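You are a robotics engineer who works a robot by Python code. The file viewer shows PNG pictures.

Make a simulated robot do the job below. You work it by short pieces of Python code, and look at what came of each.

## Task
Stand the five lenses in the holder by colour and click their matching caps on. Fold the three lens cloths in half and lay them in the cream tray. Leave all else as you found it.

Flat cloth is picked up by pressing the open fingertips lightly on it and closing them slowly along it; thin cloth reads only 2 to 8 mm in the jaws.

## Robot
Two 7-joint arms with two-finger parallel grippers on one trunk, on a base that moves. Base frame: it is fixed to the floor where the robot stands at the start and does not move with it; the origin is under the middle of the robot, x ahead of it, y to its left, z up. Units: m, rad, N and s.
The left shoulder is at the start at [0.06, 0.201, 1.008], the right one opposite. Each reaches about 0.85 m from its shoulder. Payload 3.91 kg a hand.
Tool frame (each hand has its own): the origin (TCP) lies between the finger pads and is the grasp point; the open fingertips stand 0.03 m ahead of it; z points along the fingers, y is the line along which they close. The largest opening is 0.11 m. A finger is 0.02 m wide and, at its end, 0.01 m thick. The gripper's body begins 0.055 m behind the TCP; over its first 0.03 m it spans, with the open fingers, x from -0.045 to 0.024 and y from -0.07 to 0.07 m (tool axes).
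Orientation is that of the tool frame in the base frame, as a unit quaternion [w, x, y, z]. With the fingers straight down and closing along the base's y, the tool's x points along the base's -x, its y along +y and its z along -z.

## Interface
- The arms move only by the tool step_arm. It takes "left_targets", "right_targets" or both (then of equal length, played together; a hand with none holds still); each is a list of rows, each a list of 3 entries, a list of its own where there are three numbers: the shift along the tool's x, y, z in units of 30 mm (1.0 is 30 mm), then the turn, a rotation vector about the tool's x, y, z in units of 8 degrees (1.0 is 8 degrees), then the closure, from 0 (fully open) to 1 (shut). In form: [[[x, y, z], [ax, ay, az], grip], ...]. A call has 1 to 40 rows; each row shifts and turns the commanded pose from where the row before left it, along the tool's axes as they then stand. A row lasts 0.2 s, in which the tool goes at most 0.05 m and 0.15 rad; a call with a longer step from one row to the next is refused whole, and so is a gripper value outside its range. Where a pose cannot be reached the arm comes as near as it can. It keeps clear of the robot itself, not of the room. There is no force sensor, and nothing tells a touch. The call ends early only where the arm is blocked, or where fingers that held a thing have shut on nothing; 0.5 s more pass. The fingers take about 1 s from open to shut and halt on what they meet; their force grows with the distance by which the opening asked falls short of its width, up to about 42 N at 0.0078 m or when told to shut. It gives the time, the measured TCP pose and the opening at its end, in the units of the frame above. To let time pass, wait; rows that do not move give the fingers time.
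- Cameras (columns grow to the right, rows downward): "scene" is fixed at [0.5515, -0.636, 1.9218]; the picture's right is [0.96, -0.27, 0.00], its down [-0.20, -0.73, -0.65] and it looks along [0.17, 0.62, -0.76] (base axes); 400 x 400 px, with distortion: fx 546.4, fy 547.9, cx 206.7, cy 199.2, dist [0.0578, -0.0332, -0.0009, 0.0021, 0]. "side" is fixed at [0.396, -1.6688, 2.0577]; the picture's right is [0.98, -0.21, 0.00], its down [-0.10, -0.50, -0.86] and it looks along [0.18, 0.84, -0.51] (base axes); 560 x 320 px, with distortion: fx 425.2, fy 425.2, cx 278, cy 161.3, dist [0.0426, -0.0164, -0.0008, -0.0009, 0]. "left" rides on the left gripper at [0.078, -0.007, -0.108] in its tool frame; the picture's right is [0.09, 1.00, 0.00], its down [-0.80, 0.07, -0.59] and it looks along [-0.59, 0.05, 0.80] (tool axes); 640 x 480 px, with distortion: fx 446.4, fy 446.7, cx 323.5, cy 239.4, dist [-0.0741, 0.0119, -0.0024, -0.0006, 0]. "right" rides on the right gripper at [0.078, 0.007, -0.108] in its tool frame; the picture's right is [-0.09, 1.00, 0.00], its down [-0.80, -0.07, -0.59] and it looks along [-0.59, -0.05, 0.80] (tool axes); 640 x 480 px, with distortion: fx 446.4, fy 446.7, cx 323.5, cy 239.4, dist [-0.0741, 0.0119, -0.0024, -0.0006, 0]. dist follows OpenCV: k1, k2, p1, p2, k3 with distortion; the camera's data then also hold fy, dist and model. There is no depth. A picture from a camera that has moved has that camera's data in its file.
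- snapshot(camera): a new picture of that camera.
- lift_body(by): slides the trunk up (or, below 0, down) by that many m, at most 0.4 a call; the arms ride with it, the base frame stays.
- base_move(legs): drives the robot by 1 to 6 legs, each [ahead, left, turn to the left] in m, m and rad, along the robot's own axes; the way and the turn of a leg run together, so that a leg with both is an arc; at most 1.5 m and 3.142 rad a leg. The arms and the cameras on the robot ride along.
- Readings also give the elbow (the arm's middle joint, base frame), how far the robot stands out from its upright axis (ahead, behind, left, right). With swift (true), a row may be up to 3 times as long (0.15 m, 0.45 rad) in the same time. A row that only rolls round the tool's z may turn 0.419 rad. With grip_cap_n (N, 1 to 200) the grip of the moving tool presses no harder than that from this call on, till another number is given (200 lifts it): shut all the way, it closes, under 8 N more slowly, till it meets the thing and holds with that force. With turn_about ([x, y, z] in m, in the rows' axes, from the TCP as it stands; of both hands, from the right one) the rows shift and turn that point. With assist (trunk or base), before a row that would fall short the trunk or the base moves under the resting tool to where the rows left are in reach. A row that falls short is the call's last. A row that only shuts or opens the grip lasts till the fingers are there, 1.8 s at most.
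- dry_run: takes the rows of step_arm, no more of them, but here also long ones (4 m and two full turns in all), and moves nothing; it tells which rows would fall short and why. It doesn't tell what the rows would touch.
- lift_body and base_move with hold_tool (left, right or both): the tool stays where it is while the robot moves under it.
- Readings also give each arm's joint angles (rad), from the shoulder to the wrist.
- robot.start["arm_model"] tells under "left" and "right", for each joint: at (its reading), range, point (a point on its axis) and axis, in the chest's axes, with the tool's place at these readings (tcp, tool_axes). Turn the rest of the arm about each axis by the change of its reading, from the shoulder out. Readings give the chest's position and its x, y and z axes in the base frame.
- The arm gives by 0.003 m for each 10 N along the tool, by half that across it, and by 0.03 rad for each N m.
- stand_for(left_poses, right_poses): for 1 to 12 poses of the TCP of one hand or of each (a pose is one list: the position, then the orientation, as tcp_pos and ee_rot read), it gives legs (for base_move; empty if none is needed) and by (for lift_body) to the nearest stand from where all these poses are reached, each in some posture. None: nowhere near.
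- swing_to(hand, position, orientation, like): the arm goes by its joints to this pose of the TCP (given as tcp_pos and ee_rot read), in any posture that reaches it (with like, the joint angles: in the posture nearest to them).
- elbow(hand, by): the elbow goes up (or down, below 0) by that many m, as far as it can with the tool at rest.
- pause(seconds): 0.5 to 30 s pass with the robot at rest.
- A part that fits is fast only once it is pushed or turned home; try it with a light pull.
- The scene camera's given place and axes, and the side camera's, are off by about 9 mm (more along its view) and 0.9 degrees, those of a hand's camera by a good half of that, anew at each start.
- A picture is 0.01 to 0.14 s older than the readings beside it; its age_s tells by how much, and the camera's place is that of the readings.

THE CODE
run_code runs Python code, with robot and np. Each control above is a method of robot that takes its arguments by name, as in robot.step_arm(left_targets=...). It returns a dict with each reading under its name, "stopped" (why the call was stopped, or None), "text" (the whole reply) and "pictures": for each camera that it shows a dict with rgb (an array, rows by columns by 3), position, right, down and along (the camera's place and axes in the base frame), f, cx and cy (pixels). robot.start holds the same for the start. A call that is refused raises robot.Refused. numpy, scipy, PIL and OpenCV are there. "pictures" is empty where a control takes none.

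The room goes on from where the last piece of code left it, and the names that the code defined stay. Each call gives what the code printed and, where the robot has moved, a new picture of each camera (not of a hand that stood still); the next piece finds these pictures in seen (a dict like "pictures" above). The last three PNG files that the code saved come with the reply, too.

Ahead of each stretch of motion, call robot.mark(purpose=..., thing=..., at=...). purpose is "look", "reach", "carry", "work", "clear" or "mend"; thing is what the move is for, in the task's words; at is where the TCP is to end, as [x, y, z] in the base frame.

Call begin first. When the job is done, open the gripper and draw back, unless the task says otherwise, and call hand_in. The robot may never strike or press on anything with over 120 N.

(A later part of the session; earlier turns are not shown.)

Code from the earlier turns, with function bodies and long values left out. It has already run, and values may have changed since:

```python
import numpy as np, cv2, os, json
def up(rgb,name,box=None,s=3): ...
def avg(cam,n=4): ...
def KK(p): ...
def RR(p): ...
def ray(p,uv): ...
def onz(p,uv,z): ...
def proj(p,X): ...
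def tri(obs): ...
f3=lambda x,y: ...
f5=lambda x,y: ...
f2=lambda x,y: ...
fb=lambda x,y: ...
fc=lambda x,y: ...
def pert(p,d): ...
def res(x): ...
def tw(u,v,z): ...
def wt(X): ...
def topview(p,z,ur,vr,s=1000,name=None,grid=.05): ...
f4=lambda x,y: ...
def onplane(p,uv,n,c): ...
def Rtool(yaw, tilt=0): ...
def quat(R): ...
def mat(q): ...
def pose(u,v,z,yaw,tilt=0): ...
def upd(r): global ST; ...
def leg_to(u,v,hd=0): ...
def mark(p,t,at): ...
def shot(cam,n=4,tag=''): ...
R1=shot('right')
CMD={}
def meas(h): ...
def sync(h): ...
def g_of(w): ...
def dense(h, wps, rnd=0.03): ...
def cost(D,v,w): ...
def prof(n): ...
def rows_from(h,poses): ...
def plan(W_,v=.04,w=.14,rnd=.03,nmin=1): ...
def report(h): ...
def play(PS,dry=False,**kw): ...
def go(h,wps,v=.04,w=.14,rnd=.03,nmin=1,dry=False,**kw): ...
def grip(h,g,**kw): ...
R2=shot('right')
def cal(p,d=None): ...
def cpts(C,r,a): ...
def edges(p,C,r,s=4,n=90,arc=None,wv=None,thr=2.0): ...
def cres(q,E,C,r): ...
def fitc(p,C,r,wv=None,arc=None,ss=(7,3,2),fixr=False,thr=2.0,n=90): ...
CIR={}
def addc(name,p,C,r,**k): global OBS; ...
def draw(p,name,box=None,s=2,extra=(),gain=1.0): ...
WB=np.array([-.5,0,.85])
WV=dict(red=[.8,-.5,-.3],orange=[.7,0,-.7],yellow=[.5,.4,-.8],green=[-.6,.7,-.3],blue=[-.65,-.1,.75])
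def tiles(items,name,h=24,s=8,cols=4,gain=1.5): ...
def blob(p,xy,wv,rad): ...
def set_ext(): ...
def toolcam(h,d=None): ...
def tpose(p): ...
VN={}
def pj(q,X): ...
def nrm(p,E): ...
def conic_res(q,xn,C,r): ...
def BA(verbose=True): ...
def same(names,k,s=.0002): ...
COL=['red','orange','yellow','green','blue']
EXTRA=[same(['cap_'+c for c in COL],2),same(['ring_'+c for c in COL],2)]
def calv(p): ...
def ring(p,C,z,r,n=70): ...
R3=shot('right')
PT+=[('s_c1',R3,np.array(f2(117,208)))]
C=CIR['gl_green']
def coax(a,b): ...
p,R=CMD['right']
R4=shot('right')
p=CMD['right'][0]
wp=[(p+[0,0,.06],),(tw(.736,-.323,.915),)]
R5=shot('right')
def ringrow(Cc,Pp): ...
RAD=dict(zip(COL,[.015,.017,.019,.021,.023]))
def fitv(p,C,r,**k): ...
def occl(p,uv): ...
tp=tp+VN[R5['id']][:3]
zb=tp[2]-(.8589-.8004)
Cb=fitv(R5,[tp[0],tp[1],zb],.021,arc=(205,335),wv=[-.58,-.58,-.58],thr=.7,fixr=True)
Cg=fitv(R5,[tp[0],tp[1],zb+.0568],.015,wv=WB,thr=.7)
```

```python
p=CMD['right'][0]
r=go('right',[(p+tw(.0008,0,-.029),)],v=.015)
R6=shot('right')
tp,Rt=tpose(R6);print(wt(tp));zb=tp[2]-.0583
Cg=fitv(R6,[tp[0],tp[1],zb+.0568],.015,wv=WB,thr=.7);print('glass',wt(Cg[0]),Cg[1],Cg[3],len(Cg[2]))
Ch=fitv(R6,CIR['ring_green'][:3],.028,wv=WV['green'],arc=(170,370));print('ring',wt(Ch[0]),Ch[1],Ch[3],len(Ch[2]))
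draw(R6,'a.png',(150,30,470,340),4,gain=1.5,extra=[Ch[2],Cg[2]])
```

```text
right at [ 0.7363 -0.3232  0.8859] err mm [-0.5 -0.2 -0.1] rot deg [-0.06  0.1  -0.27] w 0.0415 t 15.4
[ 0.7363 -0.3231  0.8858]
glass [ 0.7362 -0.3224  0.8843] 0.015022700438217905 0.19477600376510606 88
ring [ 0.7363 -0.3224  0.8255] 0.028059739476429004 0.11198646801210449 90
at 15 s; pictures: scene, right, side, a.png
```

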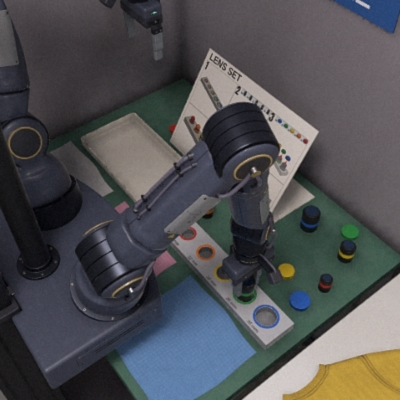

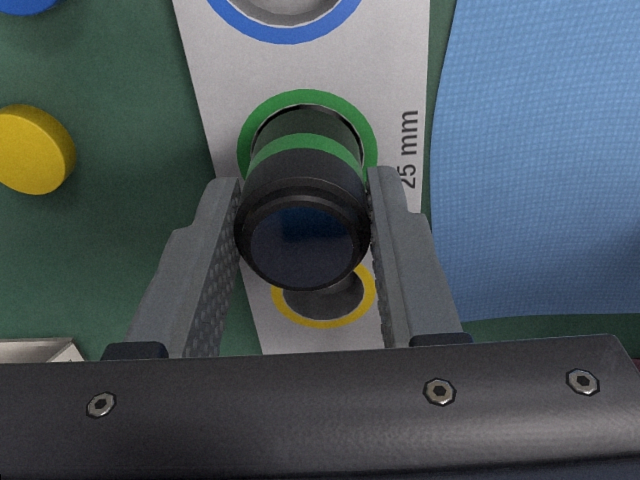

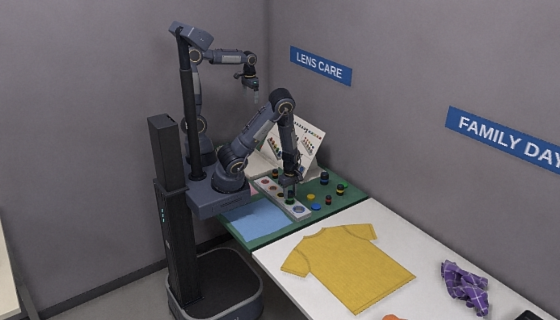

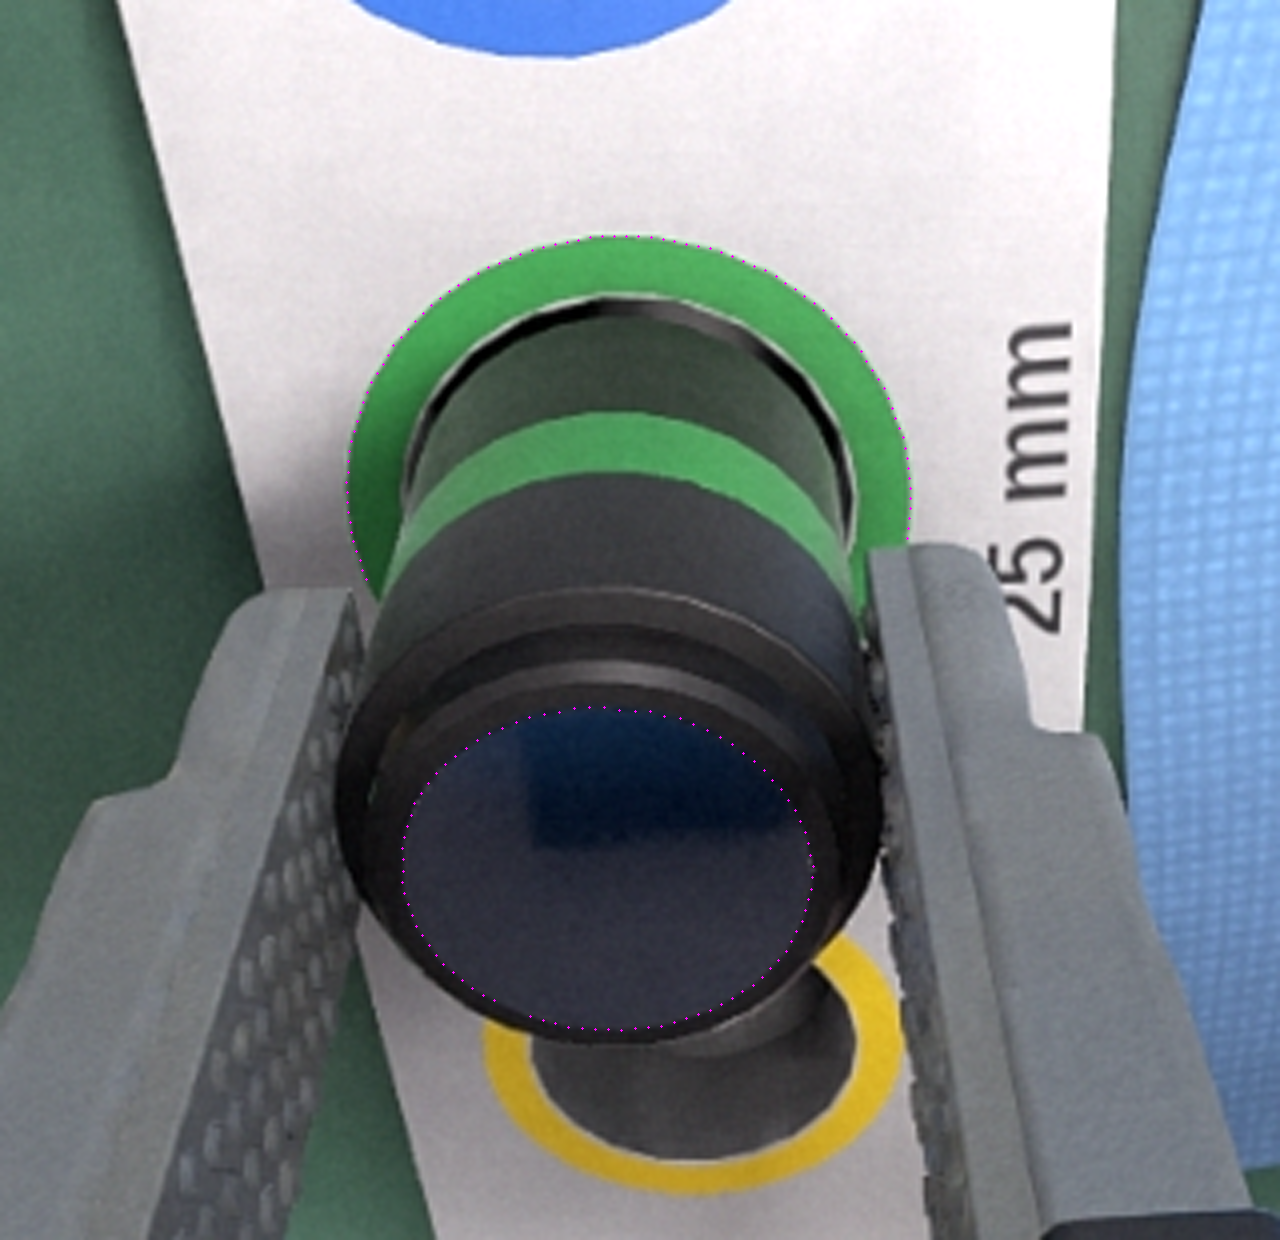

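```python
p=CMD['right'][0]
r=go('right',[(p+tw(0,0,-.0245),)],v=.008)
R7=shot('right')
tp,Rt=tpose(R7);print(wt(tp));zb=tp[2]-.0583
Cg=fitv(R7,[tp[0],tp[1],zb+.0568],.015,wv=WB,thr=.7);print('glass',wt(Cg[0]),Cg[1],Cg[3],len(Cg[2]))
Ch=fitv(R7,CIR['ring_green'][:3],.028,wv=WV['green'],arc=(200,340));print('ring',wt(Ch[0]),Ch[1],Ch[3],len(Ch[2]))
draw(R7,'a.png',(150,30,470,340),4,gain=1.5,extra=[Ch[2],Cg[2]])
```

```text
right at [ 0.7363 -0.323   0.8647] err mm [-0.5  0.   3.2] rot deg [-0.06  0.1  -0.27] w 0.0415 t 16.6
[ 0.7364 -0.3229  0.8646]
glass [ 0.7363 -0.3221  0.8631] 0.015051083336459022 0.16899140106927882 80
ring [ 0.7365 -0.3223  0.8255] 0.028083191759445486 0.12153438733850376 90
at 17 s; pictures: scene, right, side, a.png
```

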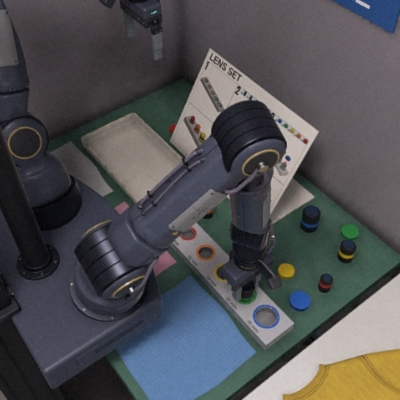

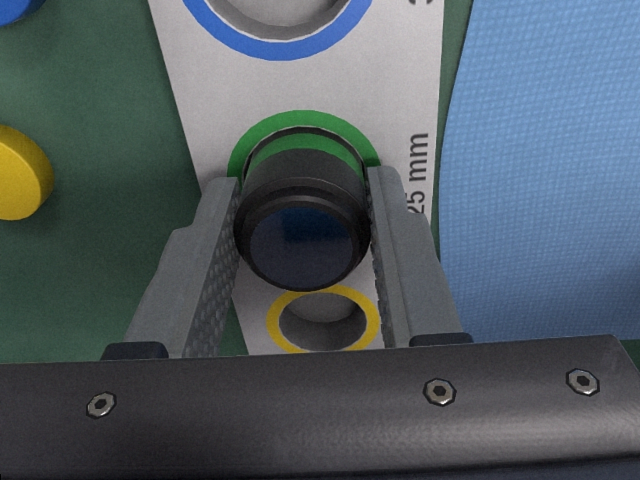

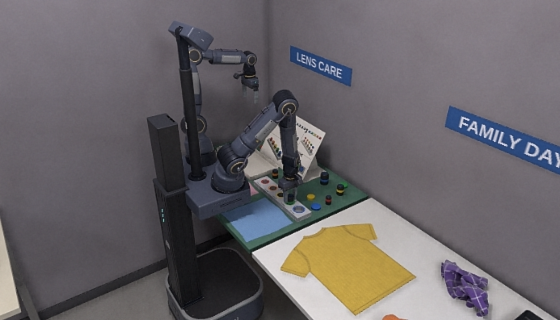

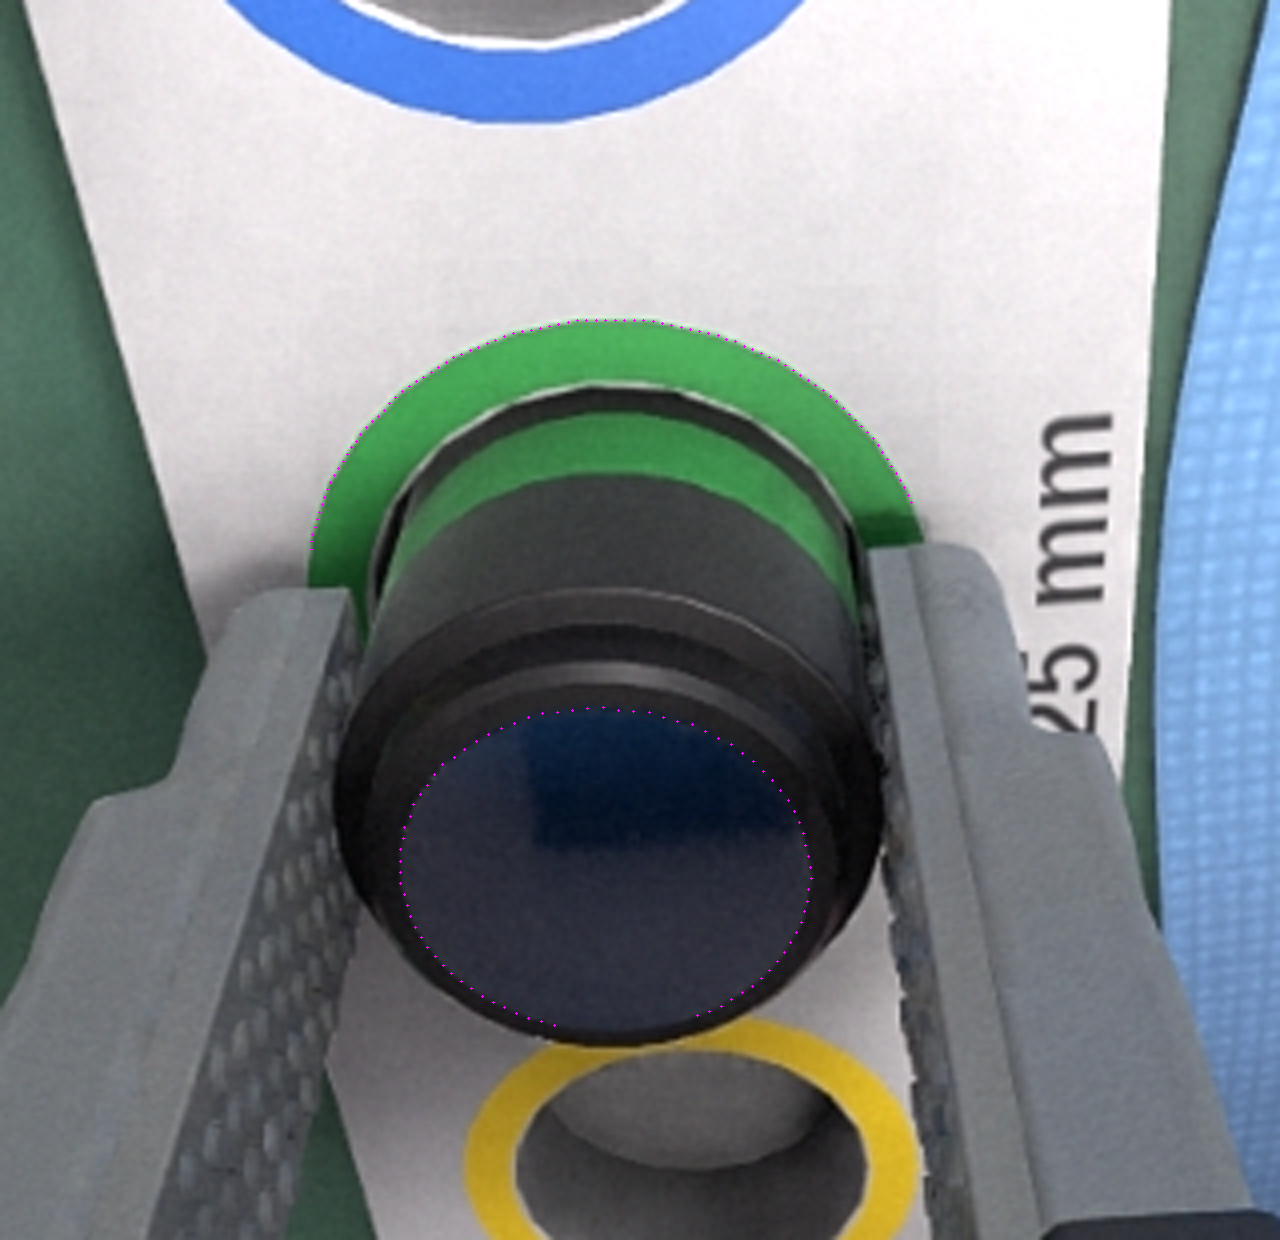

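```python
Cy=CIR['ring_yellow']
draw(R7,'a.png',(255,275,395,365),9,gain=1.8,extra=[ring(R7,Cy,.8252,.0198,120),ring(R7,Cy,.8066,.0198,120),ring(R7,Cy,.8036,.0198,40)])
```

```text
at 17 s; pictures: a.png
```

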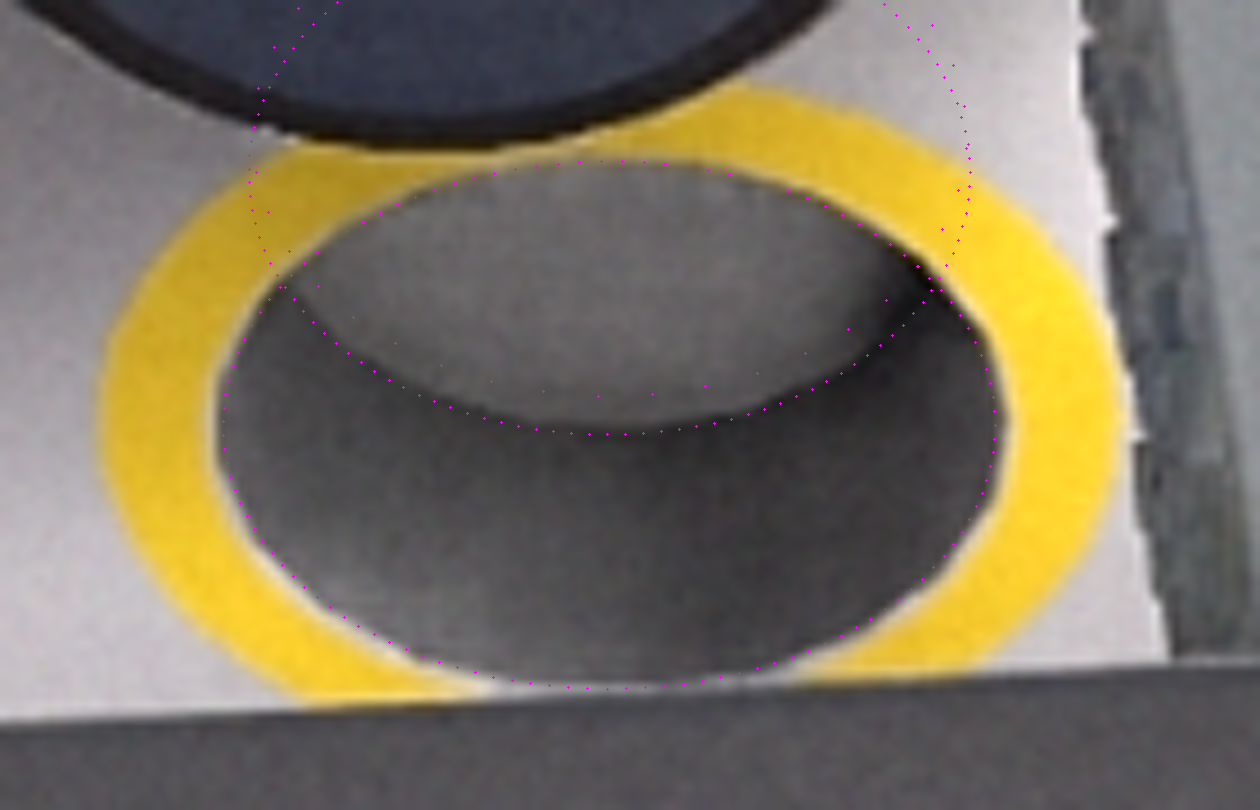

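```python
addc('ring_green',R6,CIR['ring_green'][:3],.028,wv=WV['green'],arc=(170,370))
addc('ring_yellow',R7,CIR['ring_yellow'][:3],.026,wv=WV['yellow'],arc=(-50,230))
addc('ring_blue',R7,CIR['ring_blue'][:3],.030,wv=WV['blue'],fixr=True)
def glr(Cc,Pp): return np.array([(Cc['gl_'+c][3]-(.009+.002*i))/.00005 for i,c in enumerate(COL) if 'gl_'+c in Cc])
EXTRA.append(glr)
BA()
```

```text
ring_green 6 [ 0.7363 -0.3224  0.8255] r 0.0281 n 90 sd 0.11
ring_yellow 7 [ 0.7364 -0.2484  0.8255] r 0.0261 n 53 sd 0.11
ring_blue 7 [ 0.7366 -0.3962  0.8255] r 0.0300 n 31 sd 0.15
cost 21.26160648929396
left [0. 0. 0. 0. 0. 0.] +- [0.005 0.005 0.005 0.008 0.008 0.008] [0.0012 0.01   0.03  ]
right [ 0.0063 -0.0065  0.0047 -0.0086  0.0038 -0.0057] +- [0.0003 0.0004 0.001  0.0018 0.0019 0.0015] [0.001  0.0097 0.0299]
bot_green [ 0.8611 -0.1346  0.8008] r 0.0210 +- [0.3 0.5 1.3]
cap_blue [ 0.8342 -0.4074  0.811 ] r 0.0237 +- [0.5 0.7 1.3]
cap_green [ 1.0758 -0.3415  0.811 ] r 0.0217 +- [0.8 0.9 1.3]
cap_yellow [ 0.8654 -0.3282  0.811 ] r 0.0198 +- [0.4 0.6 1.2]
gl_blue [ 1.015  -0.2608  0.8555] r 0.0170 +- [2.3 0.8 3.7]
gl_green [ 0.8612 -0.1346  0.8575] r 0.0150 +- [0.3 0.5 1. ]
gl_orange [ 0.8256 -0.0646  0.8493] r 0.0110 +- [0.7 1.2 2.1]
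gl_red [ 0.9098 -0.4191  0.8389] r 0.0090 +- [3.2 2.7 5.9]
ring_blue [ 0.7365 -0.3964  0.8257] r 0.0301 +- [0.4 0.5 1. ]
ring_green [ 0.7364 -0.3225  0.8257] r 0.0281 +- [0.3 0.5 1. ]
ring_orange [ 0.7363 -0.1746  0.8257] r 0.0241 +- [0.4 0.5 1. ]
ring_red [ 0.7362 -0.1007  0.8256] r 0.0220 +- [0.4 0.6 1. ]
ring_yellow [ 0.7363 -0.2485  0.8257] r 0.0261 +- [0.3 0.5 1. ]
big: []
at 17 s; pictures: none, as the robot has not moved
```

```python
def release(h,w,back=.003):
    p,R=CMD[h];return play({h:[(p+[0,0,back*.5],R,g_of(w)),(p+[0,0,back],R,g_of(w)),(p+[0,0,back],R,g_of(w))]})
mark('clear','green lens',CMD['right'][0]+[0,0,.07])
release('right',.056)
C=CIR['gl_orange'];tgt=np.array([C[0],C[1],.855])
mark('reach','orange lens',tgt)
p=CMD['right'][0]
r=go('right',[([p[0],p[1],.94],),([C[0],C[1],.935],),(tgt,)],rnd=.025)
R8=shot('right')
addc('gl_orange',R8,C[:3],.011,wv=WB,thr=.7,ss=(8,4,2))
tp,Rt=tpose(R8);print(wt(tp))
draw(R8,'a.png',(150,30,470,340),4,gain=1.5)
```

```text
right at [ 0.7368 -0.3233  0.8648] err mm [ 0.  -0.3  0.3] rot deg [-0.13  0.19 -0.27] w 0.0564 t 17.4
right at [ 0.8251 -0.0641  0.8548] err mm [-0.5  0.5 -0.2] rot deg [-0.22  0.13 -0.27] w 0.0564 t 20.3
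gl_orange 8 [ 0.8258 -0.0645  0.8493] r 0.0110 n 90 sd 0.19
[ 0.8251 -0.064   0.8547]
at 20 s; pictures: scene, right, side, a.png
```

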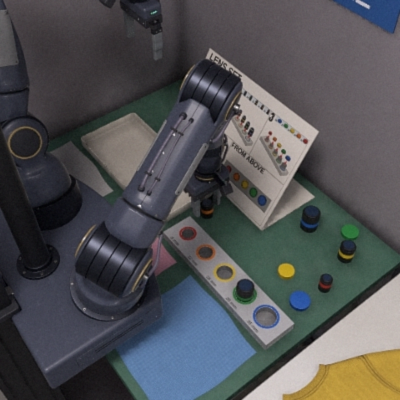

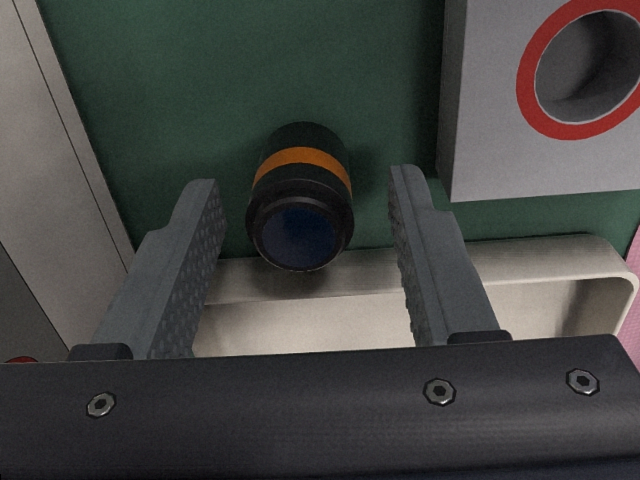

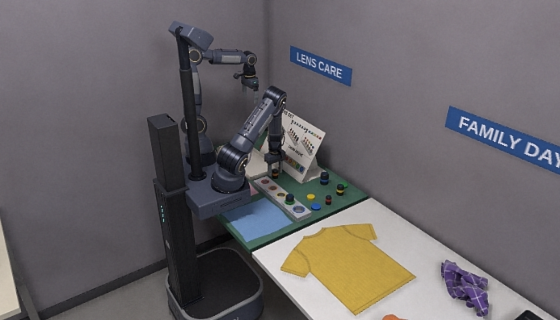

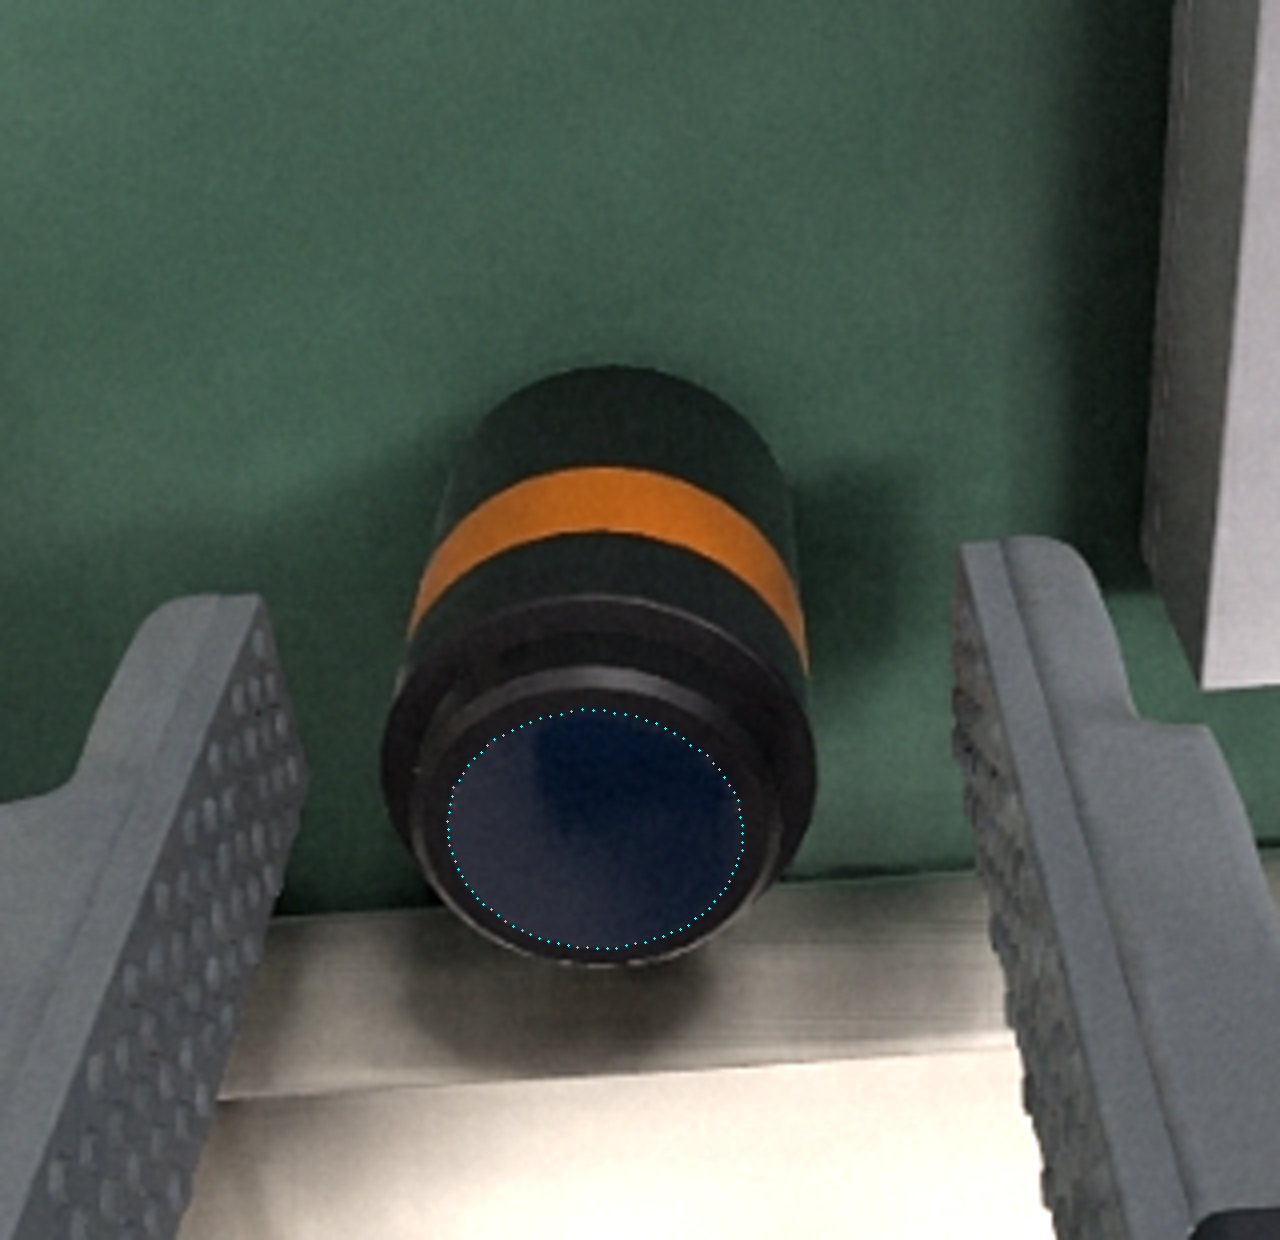

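```python
addc('ring_red',R8,CIR['ring_red'][:3],.022,wv=WV['red'])
HT=dict(zip(COL,[.0447,.0487,.0527,.0567,.0607]));ZT=.8007
def carry_lens(c,Rg=None,via=None,off=(0,0)):
    h='right';r=grip(h,1,grip_cap_n=18)
    p,R=CMD[h];hz=meas(h)[0][2]-ZT
    C=CIR['ring_'+c];tgt=np.array([C[0],C[1],.8255+.005+hz])+tw(off[0],off[1],0)
    mark('carry',c+' lens',tgt-[0,0,.024])
    wp=via or [([p[0],p[1],.878+hz],),([tgt[0],tgt[1],.878+hz],)]
    go(h,wp+[(tgt,Rg)],rnd=.02)
    return hz
def look_lens(c,hz,name='a.png'):
    p=shot('right');tp,Rt=tpose(p);zb=tp[2]-hz;C=CIR['ring_'+c]
    g=fitv(p,[C[0],C[1],zb+HT[c]],RAD[c]-.006,wv=WB,thr=.7,ss=(8,4,2))
    k=fitv(p,C[:3],C[3],wv=WV[c],arc=(185,355))
    b=fitv(p,[g[0][0],g[0][1],zb+.021],RAD[c]+.0002,wv=np.array(WV[c]),arc=(215,325),fixr=True,ss=(6,3,2))
    print('tcp',wt(tp),'foot z',round(zb,4));
    for n,a in(('glass',g),('band',b),('ring',k)): print(n,wt(a[0]),'r %.4f sd %.2f n %d'%(a[1],a[3],len(a[2])))
    draw(p,name,(150,30,470,340),4,gain=1.5,extra=[g[2],k[2],b[2]])
    return p,g[0],b[0],k[0]
# band height from the green lens as reference
for dz in(.019,.021,.023):
    print(dz,wt(fitv(R6,tw(.7362,-.3224,.8275+dz),.0212,wv=WV['green'],arc=(215,325),fixr=True,ss=(6,3,2))[0]),wt(fitv(R8,tw(.8258,-.0645,ZT+dz),.0172,wv=WV['orange'],arc=(215,325),fixr=True,ss=(6,3,2))[0]))
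hz=carry_lens('orange',off=(.0003,0))
o=look_lens('orange',hz)
```

```text
ring_red 8 [ 0.7364 -0.1007  0.8256] r 0.0221 n 51 sd 0.10
0.019 [ 0.7366 -0.3211  0.8465] [ 0.8261 -0.0634  0.8197]
0.021 [ 0.7364 -0.3219  0.8485] [ 0.8258 -0.0642  0.8217]
0.023 [ 0.7361 -0.3228  0.8505] [ 0.8256 -0.0651  0.8237]
right at [ 0.8256 -0.0639  0.8555] err mm [-0.1  0.6  0.5] rot deg [-0.06  0.1  -0.27] w 0.0335 t 22.0
right at [ 0.7358 -0.1745  0.8857] err mm [-0.8  0.2  0.4] rot deg [ 0.03  0.16 -0.27] w 0.0335 t 24.0
tcp [ 0.7357 -0.1745  0.8857] foot z 0.8309
glass [ 0.7356 -0.1749  0.8796] r 0.0110 sd 0.21 n 88
band [ 0.7356 -0.1746  0.8519] r 0.0172 sd 0.13 n 88
ring [ 0.7361 -0.1745  0.8257] r 0.0241 sd 0.08 n 90
at 24 s; pictures: scene, right, side, a.png
```

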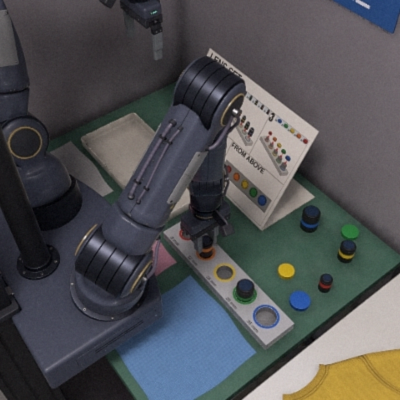

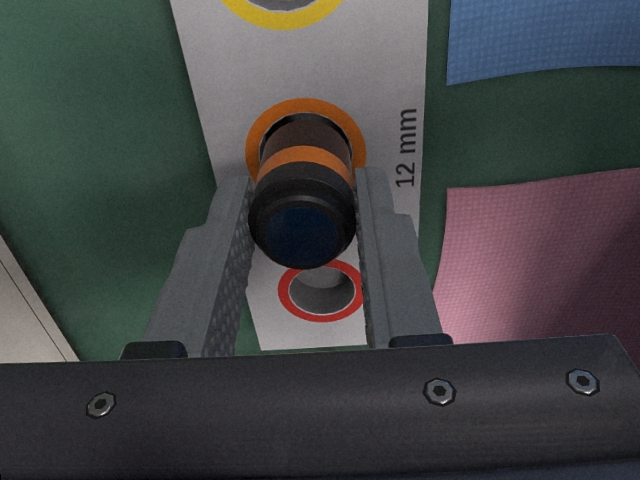

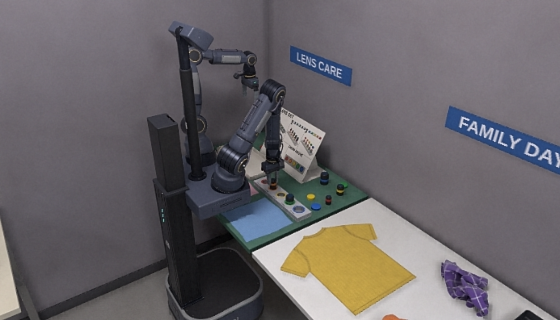

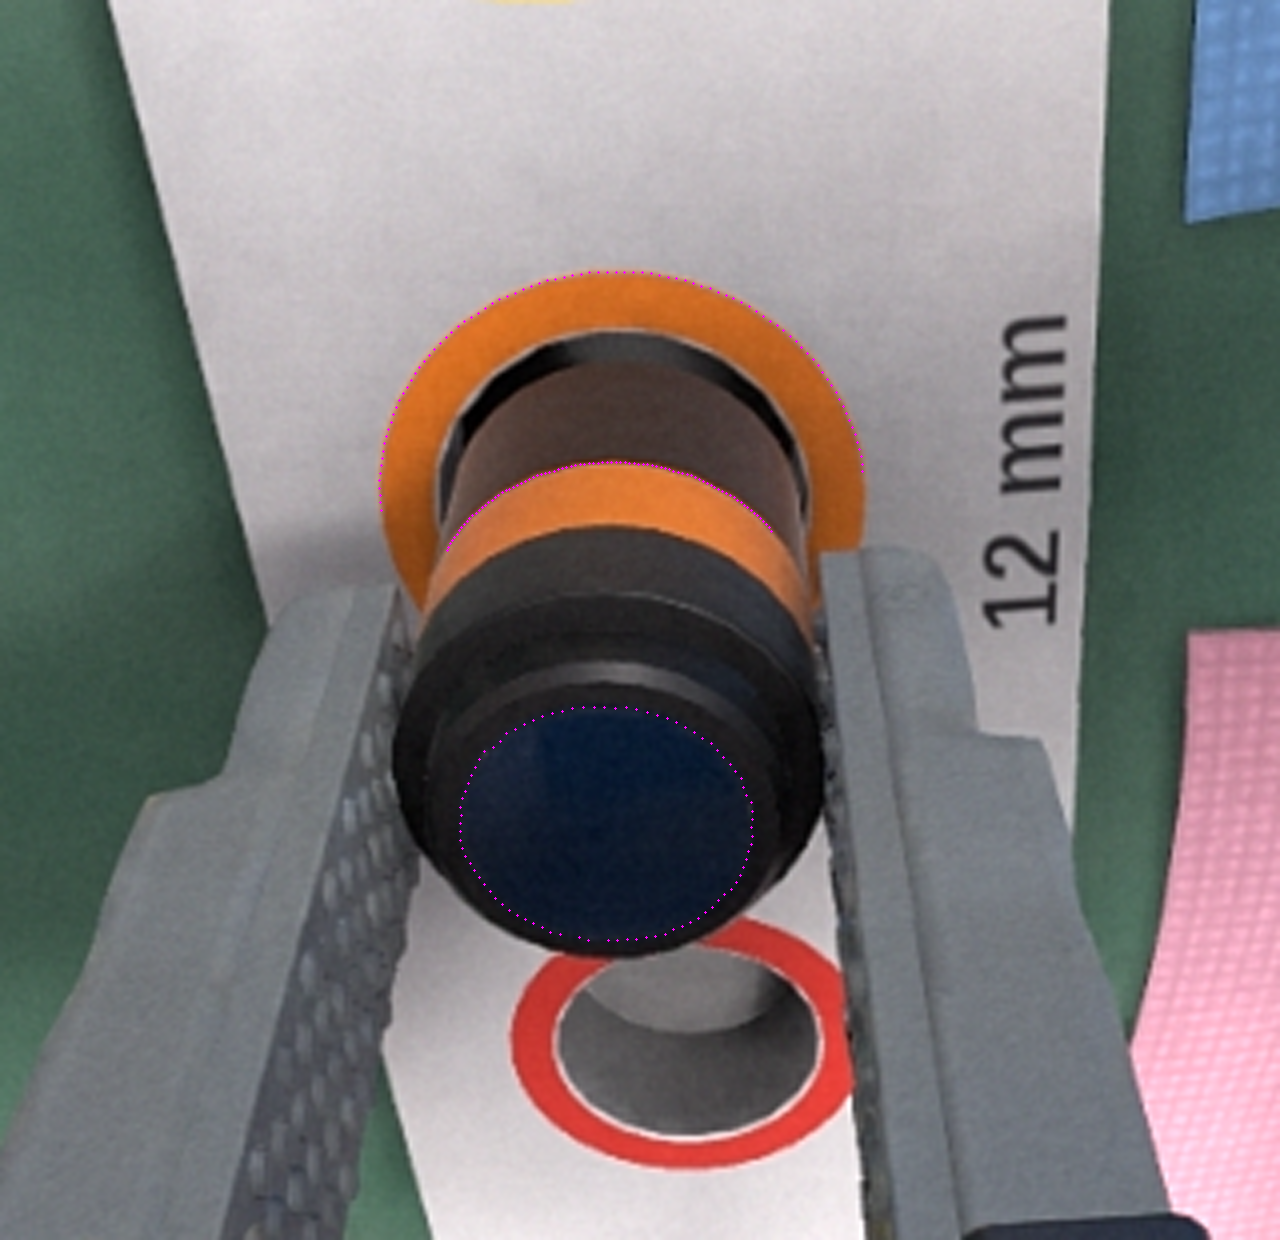

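```python
def seat(c,hz,o):
    p0,g,b,k=o;d=k-g;d[2]=0;h='right';p=CMD[h][0];zf=tpose(p0)[0][2]-hz
    mark('carry',c+' lens',p+d-[0,0,zf-.8065])
    go(h,[(p+d-[0,0,.002],),(p+d-[0,0,zf-.8065+.002],)],v=.01,rnd=.001)
    zf=meas(h)[0][2]-hz;print('foot z',zf);return zf<.8078
def reach_lens(c,C,z,R=None,zt=.94,w=None):
    h='right';p=CMD[h][0];tgt=np.array([C[0],C[1],z]);mark('reach',c+' lens',tgt);R=Rtool(90) if R is None else R
    go(h,[([p[0],p[1],zt],),(tgt-R[:,2]*(zt-z),R,g_of(w or 2*RAD[c]+.024)),(tgt,)],rnd=.025)
    q=shot(h);addc('gl_'+c,q,[C[0],C[1],ZT+HT[c]],RAD[c]-.006,wv=WB,thr=.7,ss=(12,6,3,2));print('tcp',wt(tpose(q)[0]))
    draw(q,'a.png',None,2,gain=1.5);return q
if seat('orange',hz,o):
    mark('clear','orange lens',CMD['right'][0]+[0,0,.07]);release('right',.054,.002)
    C=fitv(R1,[*CIR['gl_red'][:2],ZT+HT['red']],.009,wv=WB,thr=.7)[0];print(wt(C))
    R9=reach_lens('red',C,.854)
```

```text
right at [ 0.7374 -0.1739  0.8616] err mm [0.3 0.2 2.7] rot deg [-0.06  0.1  -0.27] w 0.0335 t 25.3
foot z 0.8068
right at [ 0.7371 -0.1736  0.861 ] err mm [0.  0.6 0.1] rot deg [-0.13  0.19 -0.27] w 0.0542 t 26.1
[ 0.9076 -0.4149  0.8454]
right at [ 0.9073 -0.4146  0.8544] err mm [-0.4  0.2  0.4] rot deg [-0.1  -0.06 -0.27] w 0.0542 t 29.8
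gl_red 10 [ 0.9079 -0.4143  0.8454] r 0.0090 n 90 sd 0.24
tcp [ 0.9072 -0.4147  0.8545]
at 30 s; pictures: scene, right, side, a.png
```

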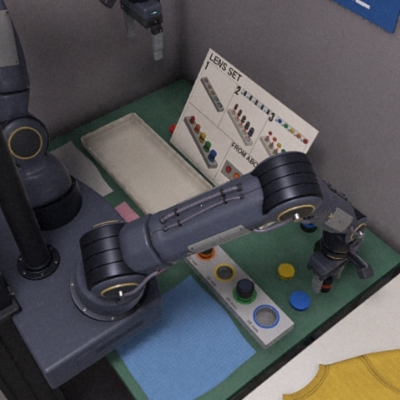

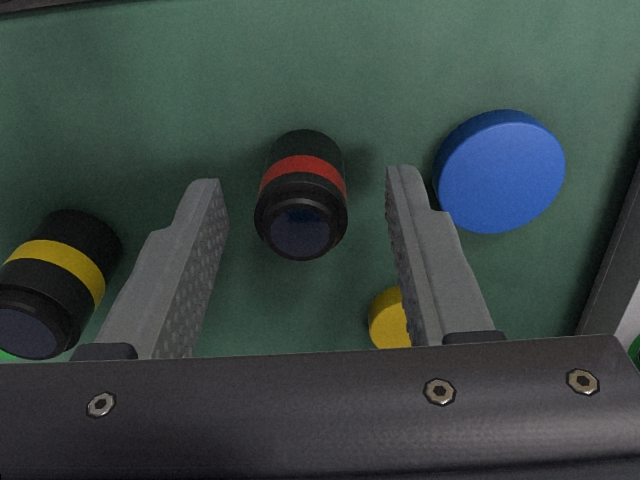

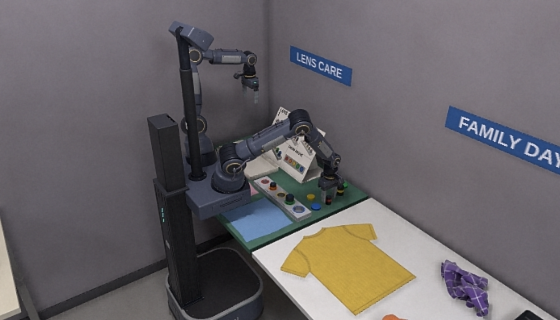

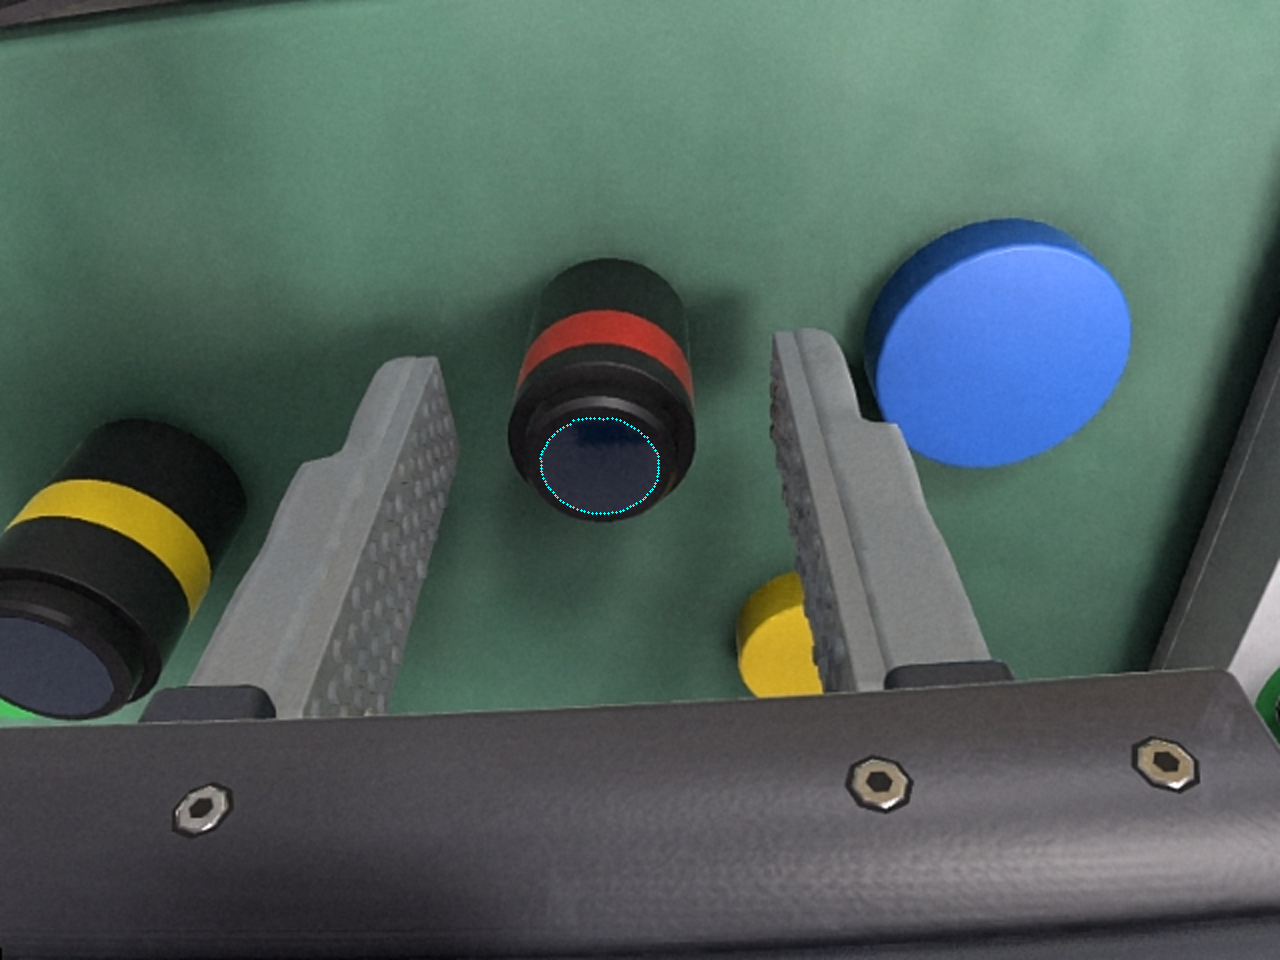

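```python
addc('gl_yellow',R9,onz(cal(R9),(20,332),ZT+HT['yellow']),.013,wv=WB,thr=.7,ss=(10,5,2),fixr=True)
addc('cap_blue',R9,CIR['cap_blue'][:3],.0237,arc=(0,200))
draw(R9,'b.png',None,2,gain=1.5)
hz=carry_lens('red',off=(.0004,-.0003))
o=look_lens('red',hz)
```

```text
gl_yellow 10 [ 1.0127 -0.384   0.8534] r 0.0130 n 52 sd 0.19
cap_blue 10 [ 0.8342 -0.4068  0.811 ] r 0.0237 n 79 sd 0.20
right at [ 0.9074 -0.4143  0.8549] err mm [-0.2  0.6  0.9] rot deg [ 0.06 -0.1  -0.11] w 0.0291 t 31.7
right at [ 0.736  -0.1014  0.8849] err mm [-0.7 -0.4  0.2] rot deg [-0.1  -0.06 -0.27] w 0.0291 t 35.6
tcp [ 0.7359 -0.1015  0.885 ] foot z 0.8308
glass [ 0.7359 -0.1015  0.8755] r 0.0090 sd 0.18 n 90
band [ 0.736  -0.1012  0.8518] r 0.0152 sd 0.15 n 88
ring [ 0.7364 -0.1008  0.8256] r 0.0221 sd 0.09 n 90
at 36 s; pictures: scene, right, side, b.png, a.png
```

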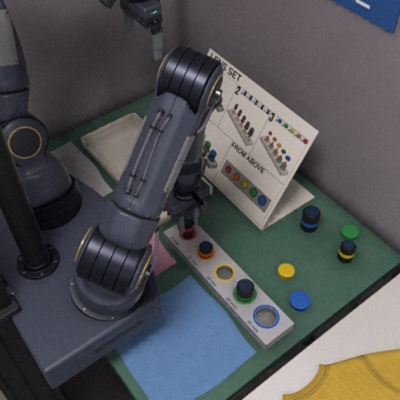

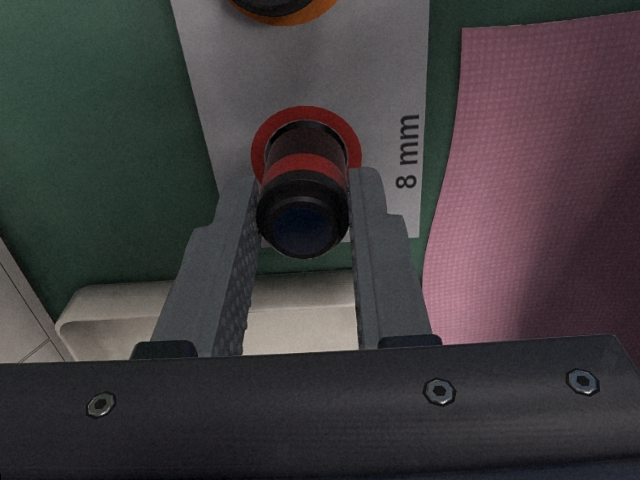

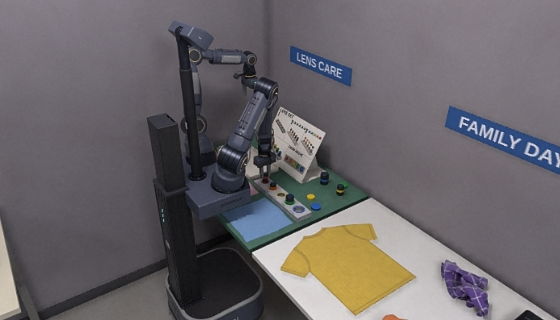

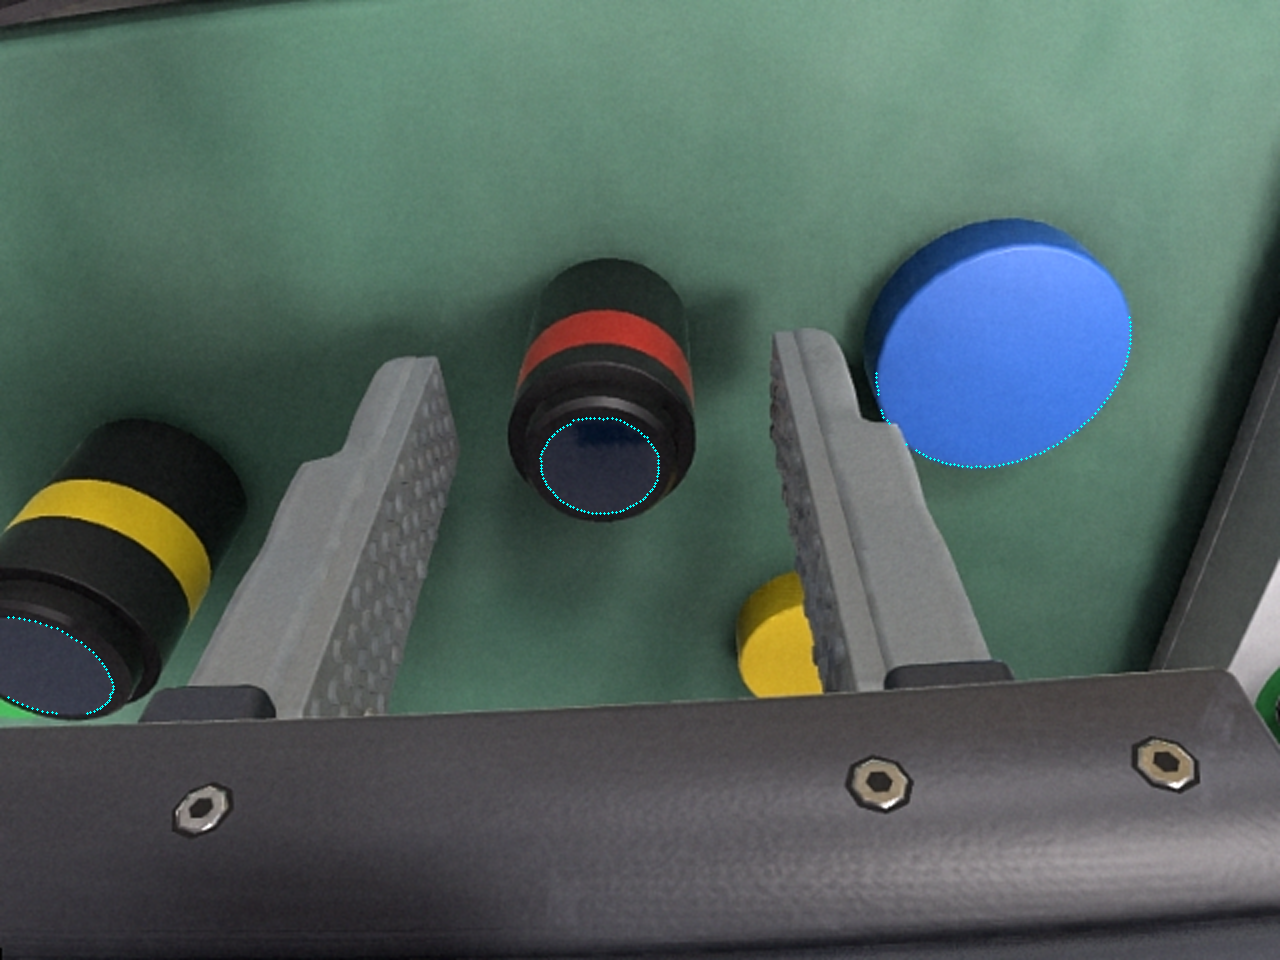

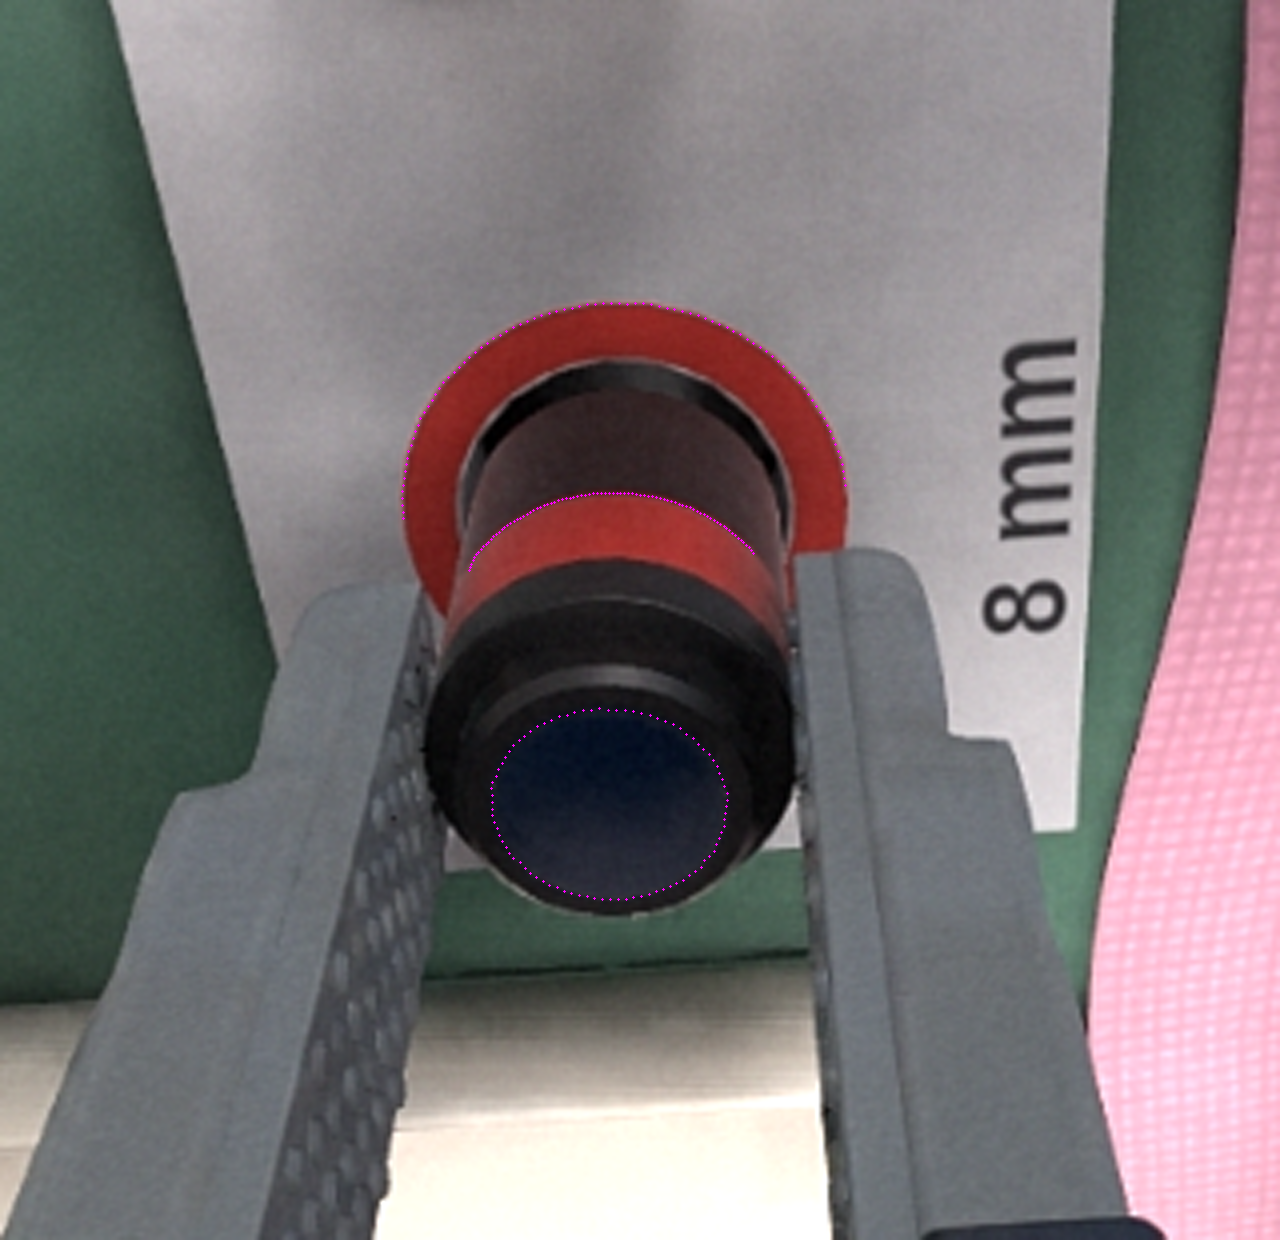

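```python
if seat('red',hz,o):
    mark('clear','red lens',CMD['right'][0]+[0,0,.07]);release('right',.052,.002)
    R10=reach_lens('yellow',CIR['gl_yellow'],.856)
```

```text
right at [ 0.7375 -0.1005  0.8608] err mm [ 0.2 -0.1  2.4] rot deg [-0.1  -0.06 -0.27] w 0.0291 t 36.8
foot z 0.8066
right at [ 0.7374 -0.1006  0.8599] err mm [ 0.2 -0.2 -0.5] rot deg [-0.1  -0.06 -0.27] w 0.0521 t 37.5
right at [ 1.0128 -0.3851  0.8561] err mm [ 0.1 -1.   0.1] rot deg [-0.03  0.25 -0.02] w 0.062 t 41.6
gl_yellow 12 [ 1.0127 -0.384   0.8534] r 0.0130 n 90 sd 0.25
tcp [ 1.0127 -0.3851  0.8562]
at 42 s; pictures: scene, right, side, a.png
```

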